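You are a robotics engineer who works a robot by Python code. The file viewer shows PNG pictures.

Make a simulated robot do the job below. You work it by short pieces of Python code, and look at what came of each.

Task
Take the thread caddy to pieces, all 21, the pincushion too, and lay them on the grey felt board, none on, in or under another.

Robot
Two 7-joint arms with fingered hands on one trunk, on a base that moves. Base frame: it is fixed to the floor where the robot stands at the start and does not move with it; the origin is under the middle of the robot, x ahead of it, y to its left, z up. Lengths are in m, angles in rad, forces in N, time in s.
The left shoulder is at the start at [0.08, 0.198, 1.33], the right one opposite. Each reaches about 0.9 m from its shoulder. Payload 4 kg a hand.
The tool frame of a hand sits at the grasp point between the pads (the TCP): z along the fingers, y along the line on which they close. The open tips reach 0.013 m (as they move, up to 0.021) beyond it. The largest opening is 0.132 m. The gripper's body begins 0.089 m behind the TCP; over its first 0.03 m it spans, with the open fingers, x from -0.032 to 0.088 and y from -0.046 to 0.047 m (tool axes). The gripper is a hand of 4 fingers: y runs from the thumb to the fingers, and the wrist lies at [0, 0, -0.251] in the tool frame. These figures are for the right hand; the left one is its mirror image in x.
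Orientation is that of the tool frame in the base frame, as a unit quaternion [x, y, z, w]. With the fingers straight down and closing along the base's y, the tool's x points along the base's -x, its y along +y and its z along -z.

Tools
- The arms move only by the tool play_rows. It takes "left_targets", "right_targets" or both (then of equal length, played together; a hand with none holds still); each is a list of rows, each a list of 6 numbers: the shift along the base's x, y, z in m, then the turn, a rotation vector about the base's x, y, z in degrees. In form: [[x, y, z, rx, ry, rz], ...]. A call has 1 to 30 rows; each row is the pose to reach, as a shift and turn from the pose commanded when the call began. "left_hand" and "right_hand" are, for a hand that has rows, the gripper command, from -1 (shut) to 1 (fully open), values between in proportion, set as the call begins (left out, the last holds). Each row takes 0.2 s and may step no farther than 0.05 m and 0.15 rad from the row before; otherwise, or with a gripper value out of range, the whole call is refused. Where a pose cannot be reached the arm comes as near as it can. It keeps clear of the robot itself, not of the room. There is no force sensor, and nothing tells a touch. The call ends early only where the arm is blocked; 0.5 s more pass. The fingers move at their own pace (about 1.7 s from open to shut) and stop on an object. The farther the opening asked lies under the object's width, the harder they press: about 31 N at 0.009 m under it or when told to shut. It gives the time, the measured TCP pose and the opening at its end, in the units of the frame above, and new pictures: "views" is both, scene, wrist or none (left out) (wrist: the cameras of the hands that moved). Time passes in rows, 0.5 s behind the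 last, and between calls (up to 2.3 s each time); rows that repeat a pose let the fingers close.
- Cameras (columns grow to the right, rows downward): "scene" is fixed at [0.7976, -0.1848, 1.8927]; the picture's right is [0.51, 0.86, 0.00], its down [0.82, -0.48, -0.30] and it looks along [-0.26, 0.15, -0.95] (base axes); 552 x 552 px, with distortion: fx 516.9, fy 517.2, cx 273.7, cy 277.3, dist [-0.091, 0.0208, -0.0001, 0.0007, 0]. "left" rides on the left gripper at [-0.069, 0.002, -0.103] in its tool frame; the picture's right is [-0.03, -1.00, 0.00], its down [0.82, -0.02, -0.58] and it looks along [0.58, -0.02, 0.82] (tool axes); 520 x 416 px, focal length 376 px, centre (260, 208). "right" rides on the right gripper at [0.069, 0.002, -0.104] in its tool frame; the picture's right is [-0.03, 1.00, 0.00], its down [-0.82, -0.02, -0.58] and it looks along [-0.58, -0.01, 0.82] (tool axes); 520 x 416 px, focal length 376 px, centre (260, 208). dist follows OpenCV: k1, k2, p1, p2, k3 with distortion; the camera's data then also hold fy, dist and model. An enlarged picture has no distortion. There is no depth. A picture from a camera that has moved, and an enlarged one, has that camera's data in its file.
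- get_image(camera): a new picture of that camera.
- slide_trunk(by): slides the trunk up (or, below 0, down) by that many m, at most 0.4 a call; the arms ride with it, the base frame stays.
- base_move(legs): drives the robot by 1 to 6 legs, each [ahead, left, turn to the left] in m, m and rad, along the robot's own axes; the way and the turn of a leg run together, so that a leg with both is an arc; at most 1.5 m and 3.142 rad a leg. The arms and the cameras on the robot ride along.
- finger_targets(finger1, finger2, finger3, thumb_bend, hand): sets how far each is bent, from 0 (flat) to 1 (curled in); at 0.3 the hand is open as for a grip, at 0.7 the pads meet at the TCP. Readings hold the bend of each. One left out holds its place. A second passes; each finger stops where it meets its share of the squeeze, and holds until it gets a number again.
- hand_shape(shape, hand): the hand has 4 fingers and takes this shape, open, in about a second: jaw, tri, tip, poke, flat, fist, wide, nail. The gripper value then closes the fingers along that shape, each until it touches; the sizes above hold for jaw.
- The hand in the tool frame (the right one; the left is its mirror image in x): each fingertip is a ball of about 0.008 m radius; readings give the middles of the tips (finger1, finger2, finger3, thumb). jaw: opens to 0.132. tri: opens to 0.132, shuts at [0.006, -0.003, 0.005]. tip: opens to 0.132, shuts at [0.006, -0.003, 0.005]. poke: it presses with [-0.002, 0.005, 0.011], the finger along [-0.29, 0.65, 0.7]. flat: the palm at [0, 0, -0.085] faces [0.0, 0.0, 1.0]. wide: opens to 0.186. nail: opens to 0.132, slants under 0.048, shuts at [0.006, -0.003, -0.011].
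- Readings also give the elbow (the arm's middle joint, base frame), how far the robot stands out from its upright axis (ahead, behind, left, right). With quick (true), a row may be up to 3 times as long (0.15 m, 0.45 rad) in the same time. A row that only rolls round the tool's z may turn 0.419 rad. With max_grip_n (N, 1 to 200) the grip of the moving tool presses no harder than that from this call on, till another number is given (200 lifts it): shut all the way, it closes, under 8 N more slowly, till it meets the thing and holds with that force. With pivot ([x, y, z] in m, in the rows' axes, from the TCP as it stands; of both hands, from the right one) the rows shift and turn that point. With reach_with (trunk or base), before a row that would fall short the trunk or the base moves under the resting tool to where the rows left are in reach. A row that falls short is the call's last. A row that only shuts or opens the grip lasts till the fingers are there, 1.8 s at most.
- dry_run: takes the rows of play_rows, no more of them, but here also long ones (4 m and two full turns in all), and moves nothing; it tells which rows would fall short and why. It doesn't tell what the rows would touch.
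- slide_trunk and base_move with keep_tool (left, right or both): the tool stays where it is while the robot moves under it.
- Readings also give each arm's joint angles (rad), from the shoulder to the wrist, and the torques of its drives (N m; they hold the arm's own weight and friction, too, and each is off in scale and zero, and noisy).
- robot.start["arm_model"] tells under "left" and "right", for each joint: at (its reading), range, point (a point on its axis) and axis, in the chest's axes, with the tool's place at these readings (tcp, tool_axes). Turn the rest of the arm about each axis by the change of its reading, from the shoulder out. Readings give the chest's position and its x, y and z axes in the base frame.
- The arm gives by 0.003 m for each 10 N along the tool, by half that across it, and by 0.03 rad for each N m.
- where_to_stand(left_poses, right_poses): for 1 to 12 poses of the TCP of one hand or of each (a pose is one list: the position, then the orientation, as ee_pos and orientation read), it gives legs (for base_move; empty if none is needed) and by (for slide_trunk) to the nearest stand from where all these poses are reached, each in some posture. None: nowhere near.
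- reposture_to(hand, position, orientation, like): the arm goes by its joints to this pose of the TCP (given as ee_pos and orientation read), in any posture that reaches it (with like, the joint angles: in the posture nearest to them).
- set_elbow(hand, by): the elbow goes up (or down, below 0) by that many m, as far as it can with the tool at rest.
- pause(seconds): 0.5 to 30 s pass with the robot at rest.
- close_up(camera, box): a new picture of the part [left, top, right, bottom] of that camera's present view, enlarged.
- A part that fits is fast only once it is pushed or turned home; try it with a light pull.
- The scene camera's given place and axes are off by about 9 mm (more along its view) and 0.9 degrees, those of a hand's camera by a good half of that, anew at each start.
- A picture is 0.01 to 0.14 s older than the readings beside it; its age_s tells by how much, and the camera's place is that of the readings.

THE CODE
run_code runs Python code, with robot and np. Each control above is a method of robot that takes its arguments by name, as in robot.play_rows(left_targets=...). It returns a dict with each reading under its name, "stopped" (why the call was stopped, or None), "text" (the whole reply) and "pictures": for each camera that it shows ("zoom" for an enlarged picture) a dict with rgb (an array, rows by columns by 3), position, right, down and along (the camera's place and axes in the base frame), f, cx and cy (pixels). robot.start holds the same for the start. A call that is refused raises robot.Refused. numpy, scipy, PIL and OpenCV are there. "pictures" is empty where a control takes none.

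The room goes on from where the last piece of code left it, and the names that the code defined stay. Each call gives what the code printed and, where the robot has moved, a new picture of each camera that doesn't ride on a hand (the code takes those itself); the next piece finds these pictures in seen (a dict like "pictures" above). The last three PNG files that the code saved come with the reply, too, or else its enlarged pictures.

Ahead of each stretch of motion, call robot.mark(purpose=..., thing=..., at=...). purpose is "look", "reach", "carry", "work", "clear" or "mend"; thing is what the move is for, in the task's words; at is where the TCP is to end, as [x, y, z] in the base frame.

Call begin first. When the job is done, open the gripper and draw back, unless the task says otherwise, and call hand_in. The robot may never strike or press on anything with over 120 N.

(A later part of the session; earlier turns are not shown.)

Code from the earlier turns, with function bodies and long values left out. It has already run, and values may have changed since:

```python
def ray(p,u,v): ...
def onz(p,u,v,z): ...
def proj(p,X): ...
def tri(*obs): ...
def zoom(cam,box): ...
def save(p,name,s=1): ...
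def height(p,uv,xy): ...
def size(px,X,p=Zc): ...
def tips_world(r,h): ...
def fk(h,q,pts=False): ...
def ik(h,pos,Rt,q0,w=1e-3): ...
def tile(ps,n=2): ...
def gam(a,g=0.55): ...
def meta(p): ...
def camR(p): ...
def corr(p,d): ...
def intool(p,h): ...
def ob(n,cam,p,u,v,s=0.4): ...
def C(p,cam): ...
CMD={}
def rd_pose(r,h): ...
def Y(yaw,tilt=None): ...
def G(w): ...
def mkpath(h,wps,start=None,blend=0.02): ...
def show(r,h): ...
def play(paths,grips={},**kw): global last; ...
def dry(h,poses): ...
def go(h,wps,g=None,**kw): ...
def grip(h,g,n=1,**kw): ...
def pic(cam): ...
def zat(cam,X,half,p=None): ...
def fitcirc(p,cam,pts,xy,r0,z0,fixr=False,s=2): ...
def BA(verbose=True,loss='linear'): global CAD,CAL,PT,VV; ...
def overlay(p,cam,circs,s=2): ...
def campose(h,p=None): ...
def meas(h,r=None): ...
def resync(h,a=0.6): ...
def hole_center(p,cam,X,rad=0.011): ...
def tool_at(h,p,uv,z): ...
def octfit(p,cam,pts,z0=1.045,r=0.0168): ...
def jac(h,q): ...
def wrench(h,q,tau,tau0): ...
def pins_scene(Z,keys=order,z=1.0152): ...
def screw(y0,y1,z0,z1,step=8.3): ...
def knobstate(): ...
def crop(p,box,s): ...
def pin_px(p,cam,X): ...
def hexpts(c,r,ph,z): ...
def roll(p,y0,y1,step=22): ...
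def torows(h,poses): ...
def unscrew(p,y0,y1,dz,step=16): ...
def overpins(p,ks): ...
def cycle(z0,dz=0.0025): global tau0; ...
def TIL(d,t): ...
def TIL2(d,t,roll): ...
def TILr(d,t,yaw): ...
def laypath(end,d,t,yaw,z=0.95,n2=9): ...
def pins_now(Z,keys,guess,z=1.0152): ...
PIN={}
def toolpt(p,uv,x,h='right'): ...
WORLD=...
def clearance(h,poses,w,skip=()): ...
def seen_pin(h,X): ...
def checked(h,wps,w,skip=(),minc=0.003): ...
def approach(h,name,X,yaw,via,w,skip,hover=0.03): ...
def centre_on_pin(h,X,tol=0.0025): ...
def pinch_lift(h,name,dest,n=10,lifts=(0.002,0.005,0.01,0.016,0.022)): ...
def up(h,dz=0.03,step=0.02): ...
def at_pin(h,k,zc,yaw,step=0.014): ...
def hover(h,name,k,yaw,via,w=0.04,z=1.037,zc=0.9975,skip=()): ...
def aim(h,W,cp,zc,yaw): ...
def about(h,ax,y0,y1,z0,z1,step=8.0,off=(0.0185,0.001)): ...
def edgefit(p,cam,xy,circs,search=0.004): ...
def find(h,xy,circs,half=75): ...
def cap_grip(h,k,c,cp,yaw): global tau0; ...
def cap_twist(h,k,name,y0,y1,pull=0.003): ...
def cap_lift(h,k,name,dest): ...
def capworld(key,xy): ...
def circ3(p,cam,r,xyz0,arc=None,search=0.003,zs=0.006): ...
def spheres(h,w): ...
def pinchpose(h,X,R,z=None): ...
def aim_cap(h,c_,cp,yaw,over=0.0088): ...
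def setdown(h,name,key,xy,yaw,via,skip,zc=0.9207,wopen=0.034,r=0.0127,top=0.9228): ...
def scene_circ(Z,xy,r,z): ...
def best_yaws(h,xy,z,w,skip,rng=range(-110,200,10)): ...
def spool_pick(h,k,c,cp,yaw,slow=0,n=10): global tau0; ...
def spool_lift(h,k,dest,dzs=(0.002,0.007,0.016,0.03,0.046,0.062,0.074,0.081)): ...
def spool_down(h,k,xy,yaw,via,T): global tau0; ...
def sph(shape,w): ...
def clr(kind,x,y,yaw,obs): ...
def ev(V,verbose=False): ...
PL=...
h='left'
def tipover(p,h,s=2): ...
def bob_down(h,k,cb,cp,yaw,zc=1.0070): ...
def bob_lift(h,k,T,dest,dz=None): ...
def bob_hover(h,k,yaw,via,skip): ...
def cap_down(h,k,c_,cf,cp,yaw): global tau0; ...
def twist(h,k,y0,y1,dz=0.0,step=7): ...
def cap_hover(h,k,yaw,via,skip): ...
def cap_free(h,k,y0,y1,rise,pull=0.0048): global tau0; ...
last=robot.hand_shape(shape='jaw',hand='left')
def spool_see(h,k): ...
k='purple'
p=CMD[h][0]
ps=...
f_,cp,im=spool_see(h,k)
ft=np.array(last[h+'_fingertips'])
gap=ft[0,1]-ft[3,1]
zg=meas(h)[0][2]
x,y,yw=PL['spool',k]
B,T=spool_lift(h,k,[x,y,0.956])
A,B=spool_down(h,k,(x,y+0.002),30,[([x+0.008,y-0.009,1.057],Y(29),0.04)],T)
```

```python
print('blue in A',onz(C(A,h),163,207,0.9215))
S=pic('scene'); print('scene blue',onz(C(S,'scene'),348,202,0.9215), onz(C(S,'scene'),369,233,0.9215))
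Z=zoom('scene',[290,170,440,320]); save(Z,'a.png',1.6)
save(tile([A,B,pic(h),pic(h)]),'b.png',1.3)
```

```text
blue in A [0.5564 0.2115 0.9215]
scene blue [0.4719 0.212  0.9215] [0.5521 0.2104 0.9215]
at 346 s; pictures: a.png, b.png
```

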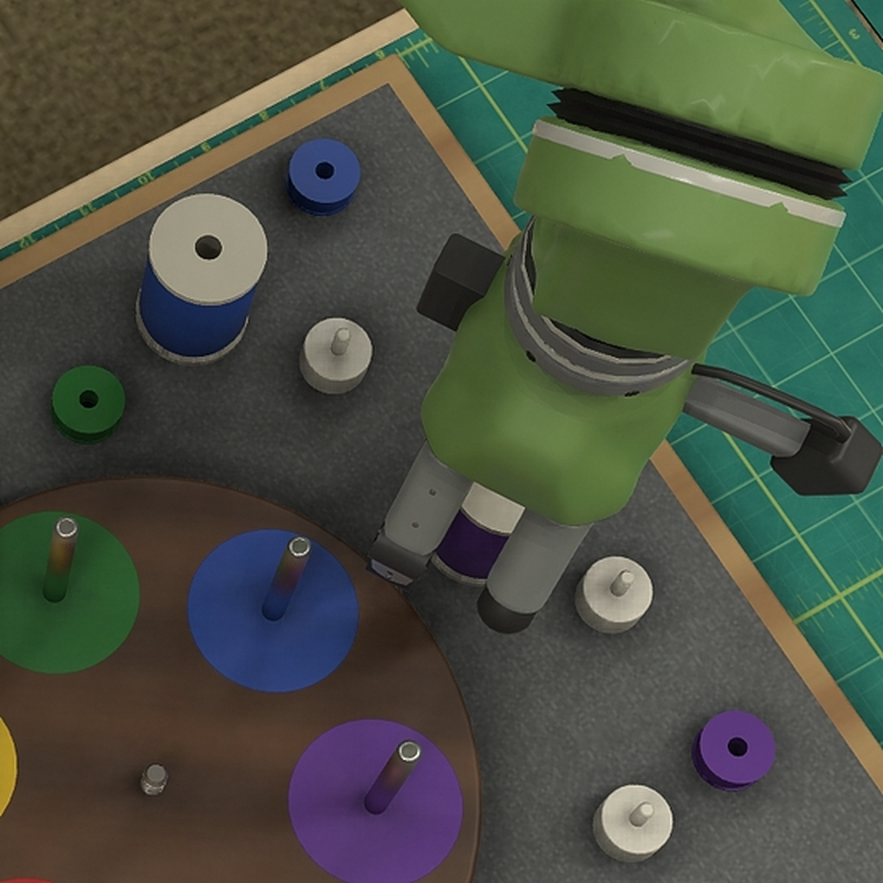

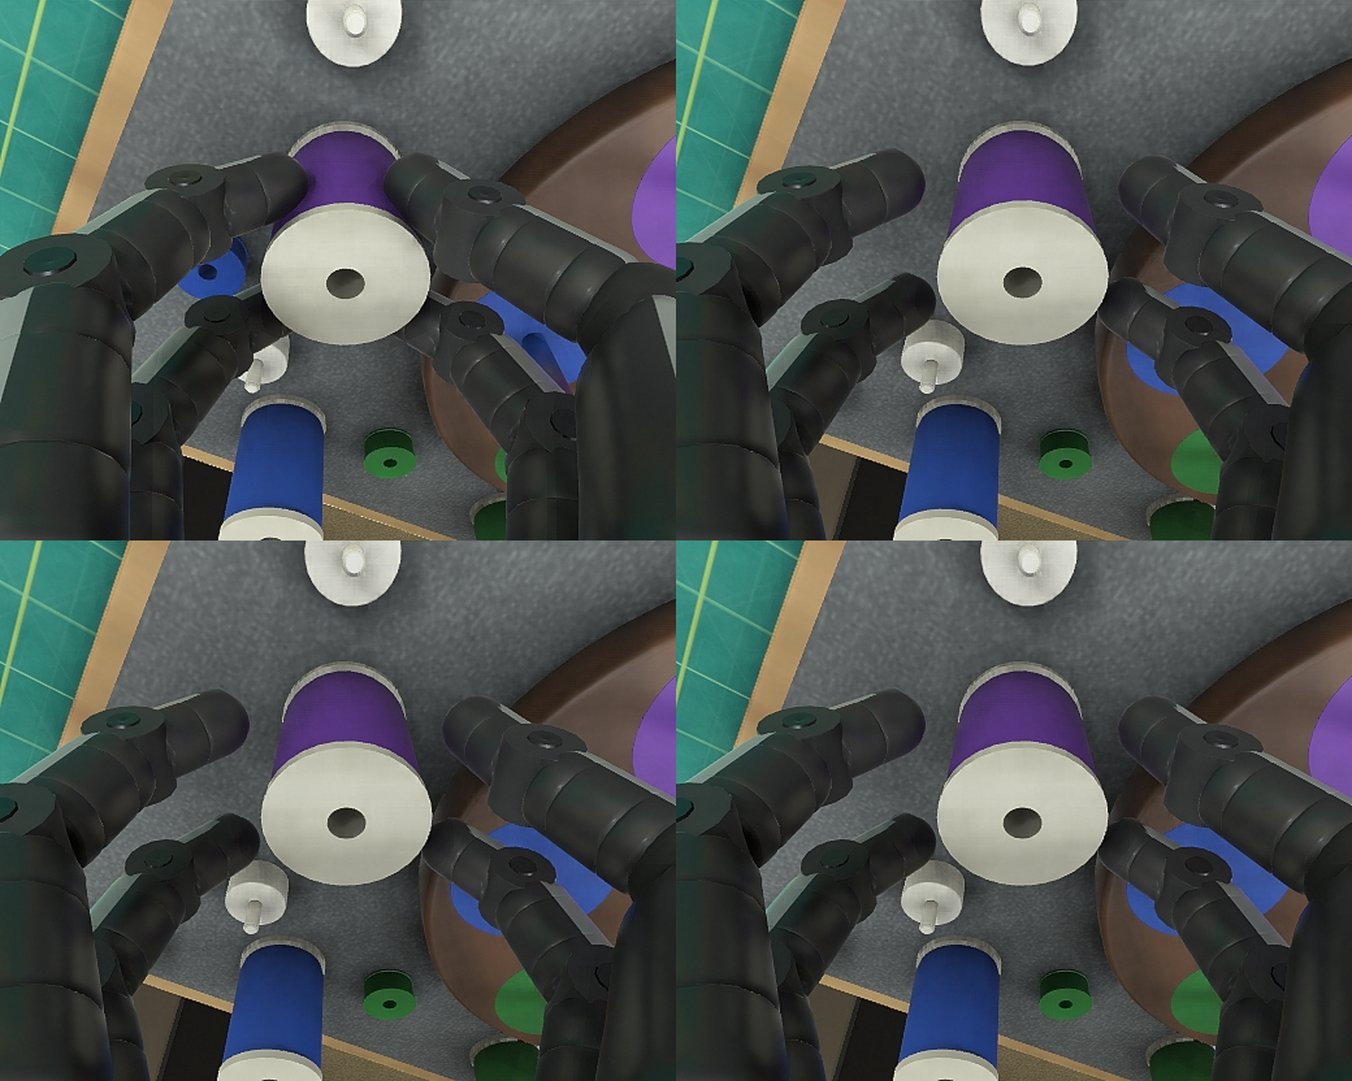

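```python
WORLD['L_bob_blue']=(0.474,0.212,0.0127,0.9228)
pl=mkpath('left',up('left',0.06,0.024)+[([0.56,0.21,1.07],None,0.04),([0.45,0.27,1.08],None,0.04)])
pr=mkpath('right',[([0.44,-0.27,1.08],None,0.025)])
for w in (0.05,0.08,0.11,0.132): print(w,clearance('left',pl,w,['L_spool_purple']),clearance('right',pr,w))
cl=min(clearance('left',pl,w,['L_spool_purple'])[0] for w in (0.05,0.08,0.11,0.132)); tl,tr=dry('left',pl),dry('right',pr); print(tl,tr)
if cl<0.006 or 'every row' not in tl or 'every row' not in tr: raise RuntimeError('check')
robot.mark(purpose='clear',thing='purple spool',at=[0.45,0.27,1.08])
play({'left':pl,'right':pr},{'left':1,'right':1})
S=pic('scene'); Z=zoom('scene',[110,150,470,510]); save(Z,'a.png',2)
```

```text
0.05 (0.0163, 'rod_blue', 0) (0.0813, 'L_spool_red', 0)
0.08 (0.0137, 'rod_blue', 0) (0.0841, 'L_spool_red', 0)
0.11 (0.0121, 'rod_blue', 0) (0.0892, 'L_spool_red', 0)
0.132 (0.0116, 'rod_blue', 0) (0.0942, 'L_spool_red', 0)
left hand would fall short: row 8, 9 (row 8: the arm would meet the robot's body; short by 0.016 m and 0.0 rad; no clear posture reaches the last pose from here; it does with the base 0.0 m ahead and 0.1 to the left; it does with the tool turned by [0.244, -0.07, 0.0] rad about the base axes; with reach_with the robot looks for a place from which the rows are in reach) right hand would fall short: row 3, 4, 5, 6, 7 (row 3: the arm would meet the robot's body; short by 0.004 m and 0.0 rad; no clear posture reaches the last pose from here; it does with the base 0.0 m ahead and 0.1 to the left; it does with the tool turned by [-0.087, -0.244, 0.0] rad about the base axes; with reach_with the robot looks for a place from which the rows are in reach)
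Traceback (most recent call last):
  File "code155", line 6, in <module>
    if cl<0.006 or 'every row' not in tl or 'every row' not in tr: raise RuntimeError('check')
                                                                   ^^^^^^^^^^^^^^^^^^^^^^^^^^^
RuntimeError: check
at 346 s; pictures: scene
```

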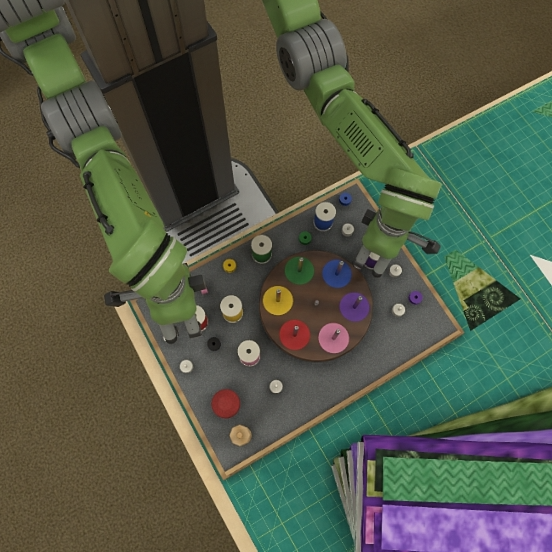

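```python
ims=[]
for i in range(2):
    Z=zoom('scene',[310,165,400,255]); ims.append(Z); print(Z.get('age_s'))
save(tile(ims),'a.png',1.2)
S=pic('scene'); print(onz(C(S,'scene'),345,199,0.9215))
```

```text
0.021
0.021
[0.463  0.2104 0.9215]
at 346 s; pictures: a.png
```

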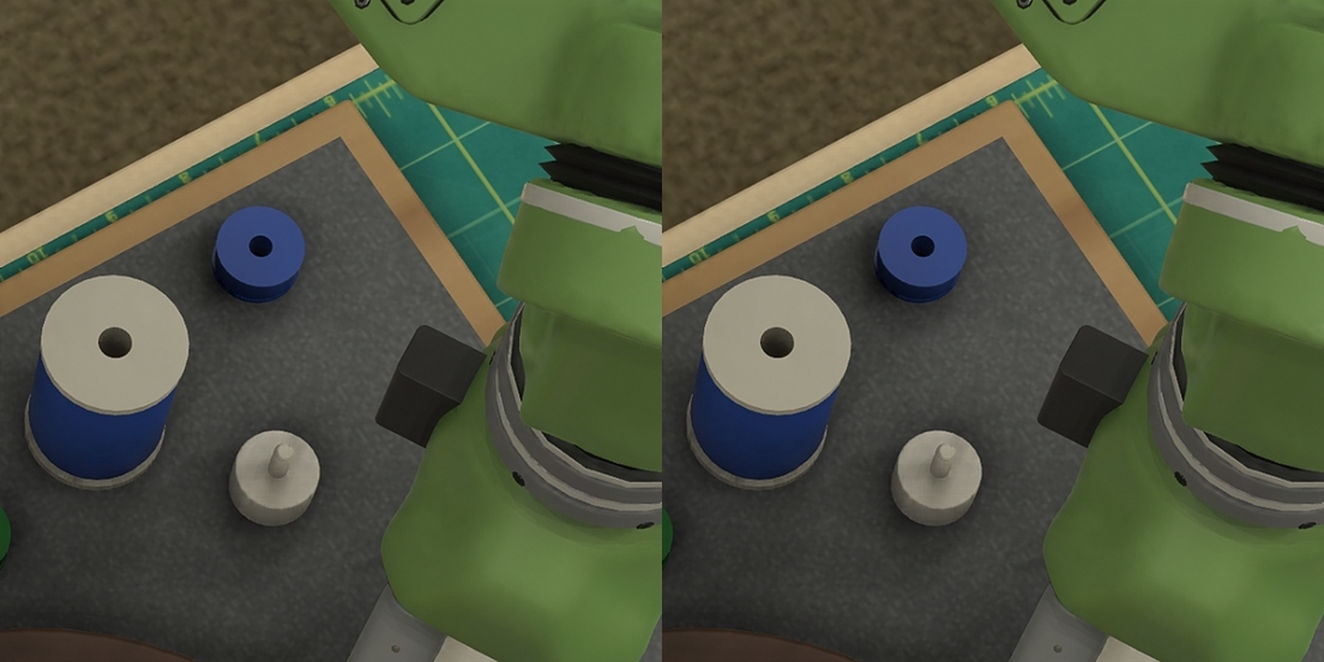

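```python
WORLD['L_bob_blue']=(0.465,0.211,0.0127,0.9228)
okl=okr=None
for e in [(0.53,0.32,1.08),(0.55,0.33,1.08),(0.56,0.34,1.07)]:
    pl=mkpath('left',up('left',0.06,0.024)+[([0.585,0.225,1.065],None,0.04),(e,None,0.04)]); t=dry('left',pl); print(e,t[:90])
    if 'every row' in t: okl=(e,pl); break
for e in [(0.50,-0.32,1.08),(0.52,-0.33,1.07),(0.53,-0.34,1.06),(0.55,-0.35,1.06)]:
    pr=mkpath('right',[(e,None,0.025)]); t=dry('right',pr); print(e,t[:90])
    if 'every row' in t: okr=(e,pr); break
cl=min(min(clearance('left',pl,w,['L_spool_purple'])[0],clearance('right',pr,w)[0]) for w in (0.05,0.08,0.11,0.132)); print(cl)
if cl<0.006 or not okl or not okr: raise RuntimeError('check')
robot.mark(purpose='clear',thing='purple spool',at=list(okl[0]))
play({'left':pl,'right':pr},{'left':1,'right':1})
S=pic('scene'); Z=zoom('scene',[110,150,470,510]); save(Z,'a.png',2)
```

```text
(0.53, 0.32, 1.08) every row is in reach
(0.5, -0.32, 1.08) every row is in reach
0.0117
left t 347.7 pos [0.5278 0.3193 1.0795] err [-0.0022 -0.0007 -0.0005] rot err [-0.19 -0.17 -0.09] w 0.132 stopped None chest z 1.4294
   q [0.278, -0.51, 1.593, 0.92, 2.025, 2.665, -2.443] tau [-0.5, 8.8, 12.54, 5.66, -0.02, 0.05, 0.01]
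right t 347.7 pos [ 0.4999 -0.3203  1.0791] err [-0.0001 -0.0003 -0.0009] rot err [ 0.28  0.2  -0.14] w 0.1304 stopped None chest z 1.4294
   q [0.405, -0.555, 1.58, 0.997, 1.96, 2.738, -1.271] tau [0.15, 8.06, 12.17, 6.57, -0.01, -0.13, -0.02]
at 348 s; pictures: scene, a.png
```

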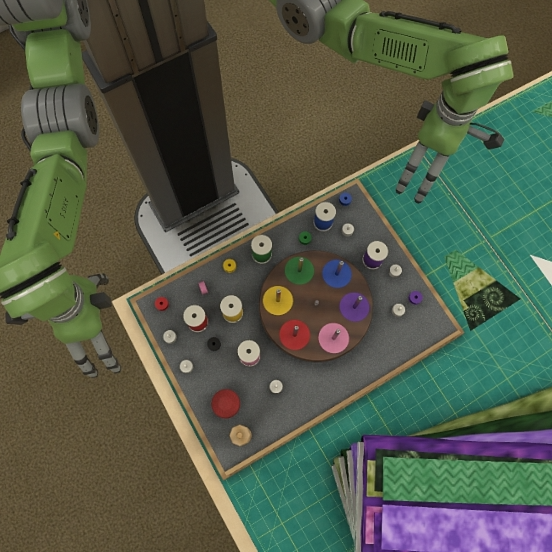

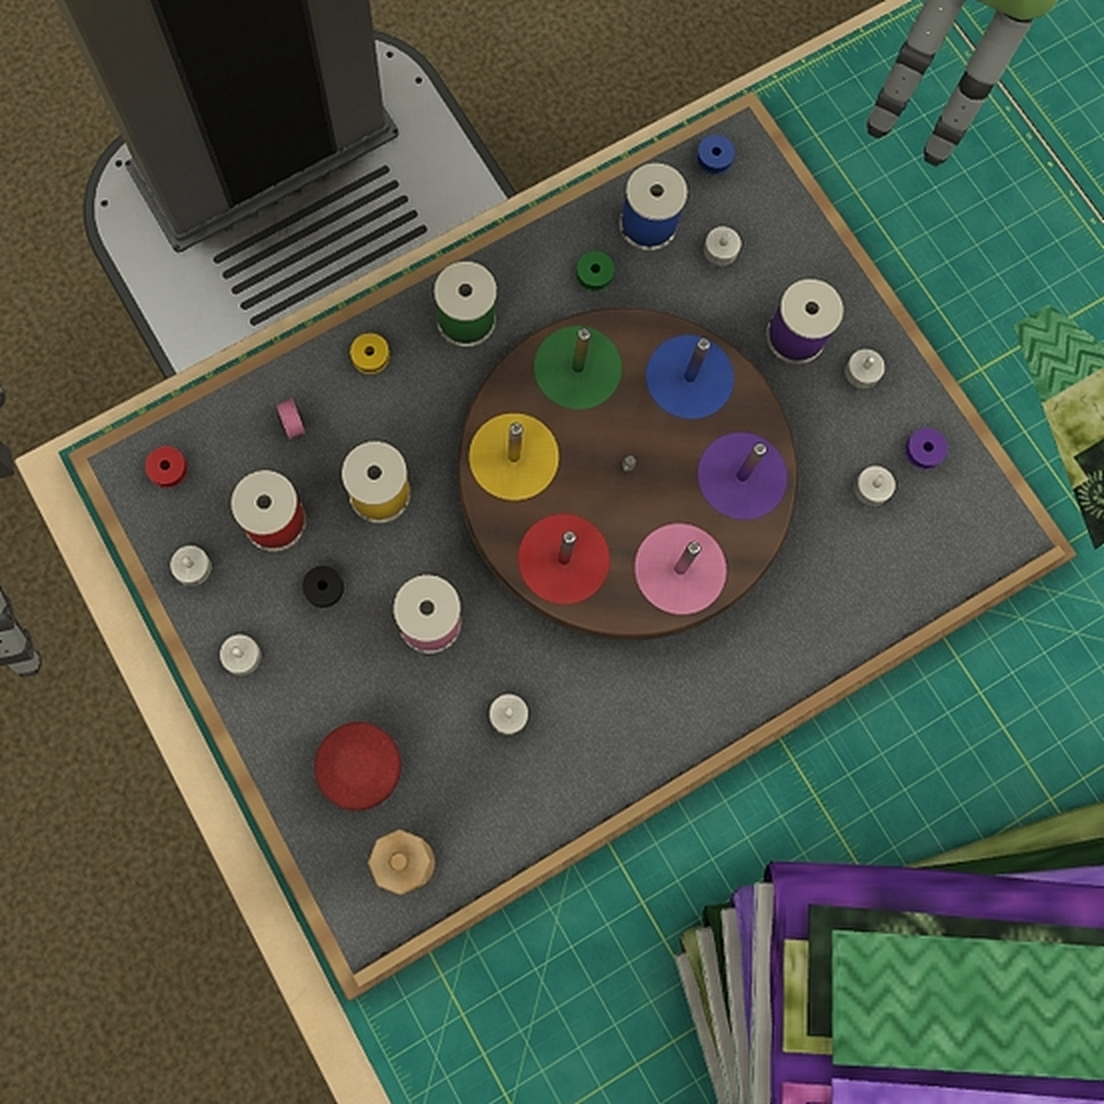

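```python
Z1=zoom('scene',[310,165,400,255]); Z2=zoom('scene',[145,255,265,375]); Z3=zoom('scene',[190,370,290,470])
save(tile([Z1,Z2,Z3],3),'a.png')
S0=robot.start['pictures']['scene']; S=pic('scene'); save(tile([S0,S]),'b.png',1.3)
pc=C(Z1,'scene'); g=Z1['rgb'].astype(int); m=(g[...,2]>g[...,0]+35)&(g[...,2]>g[...,1]+25); m[:, :170]=False; m[300:]=False
yy,xx=np.nonzero(m); print('blue bobbin',onz(pc,xx.mean(),yy.mean(),0.9165),xx.mean(),yy.mean())
```

```text
blue bobbin [0.4611 0.2144 0.9165] 217.70445344129556 207.73304655870444
at 348 s; pictures: a.png, b.png
```

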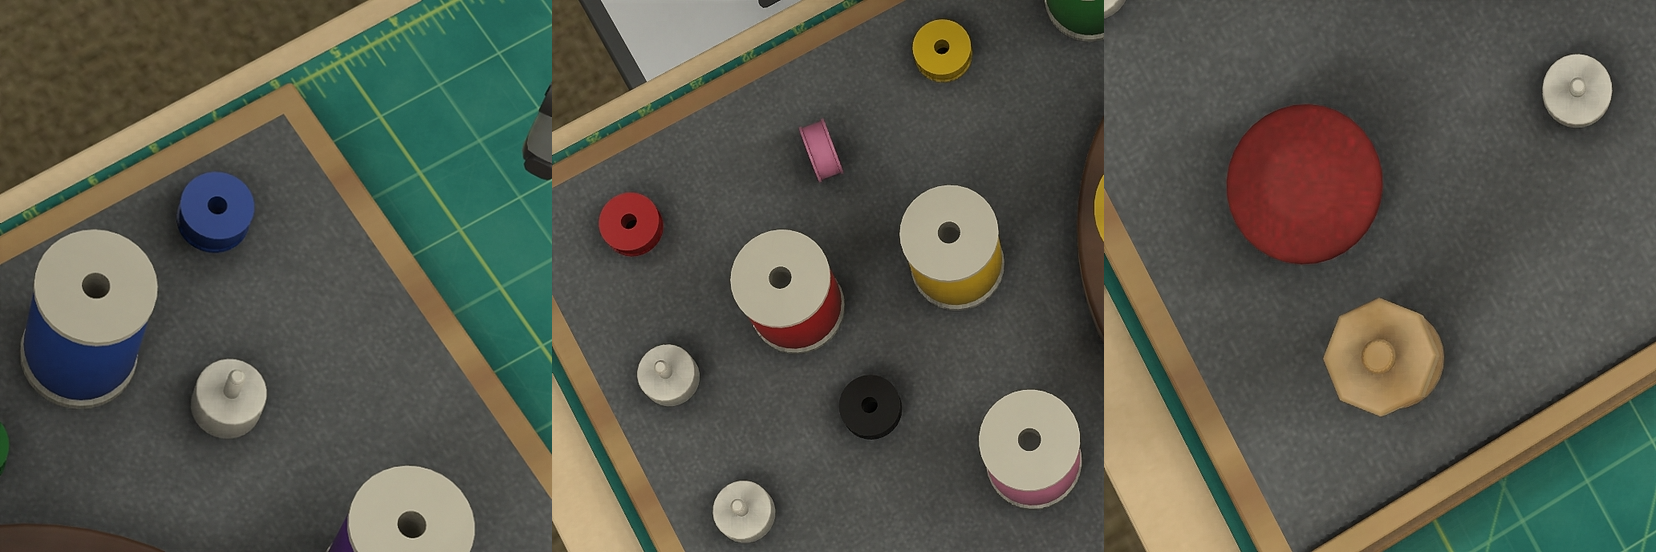

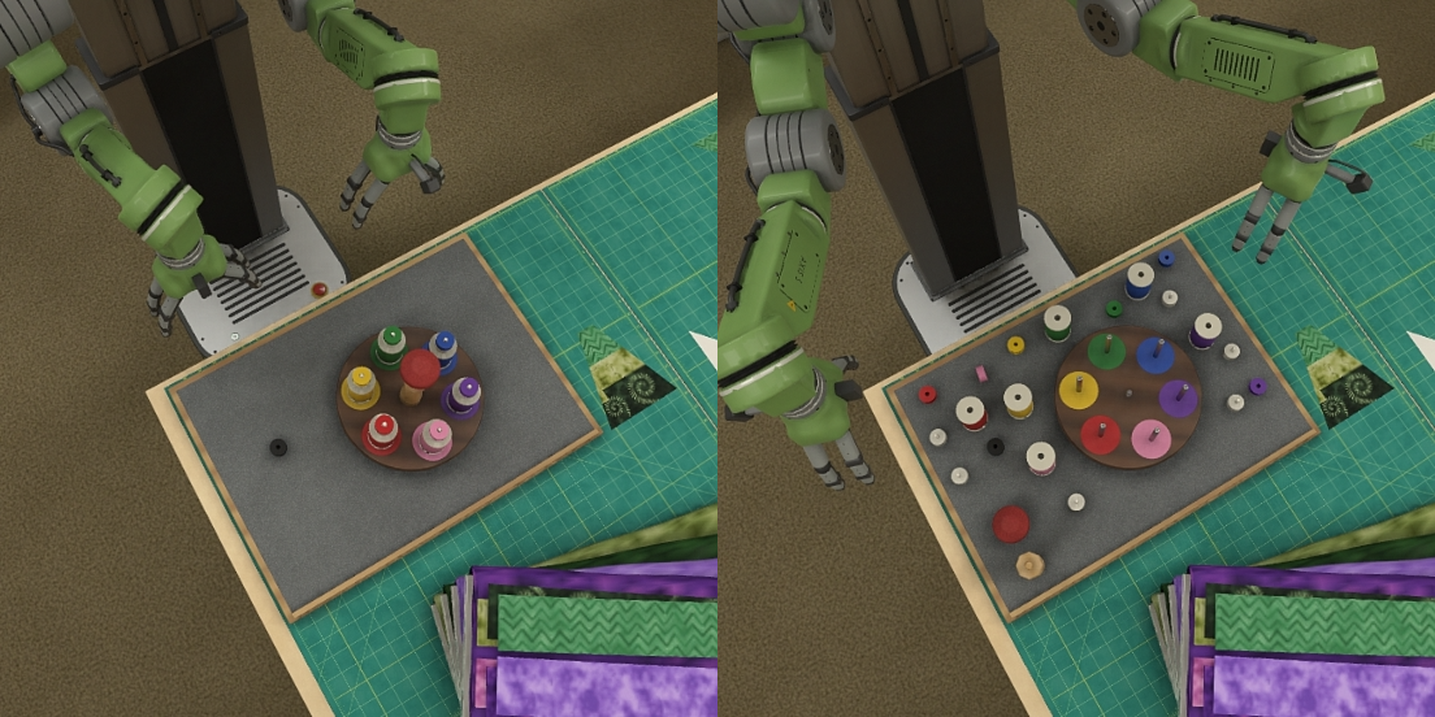

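Request:
hand_in()

```text
Handed in.
```

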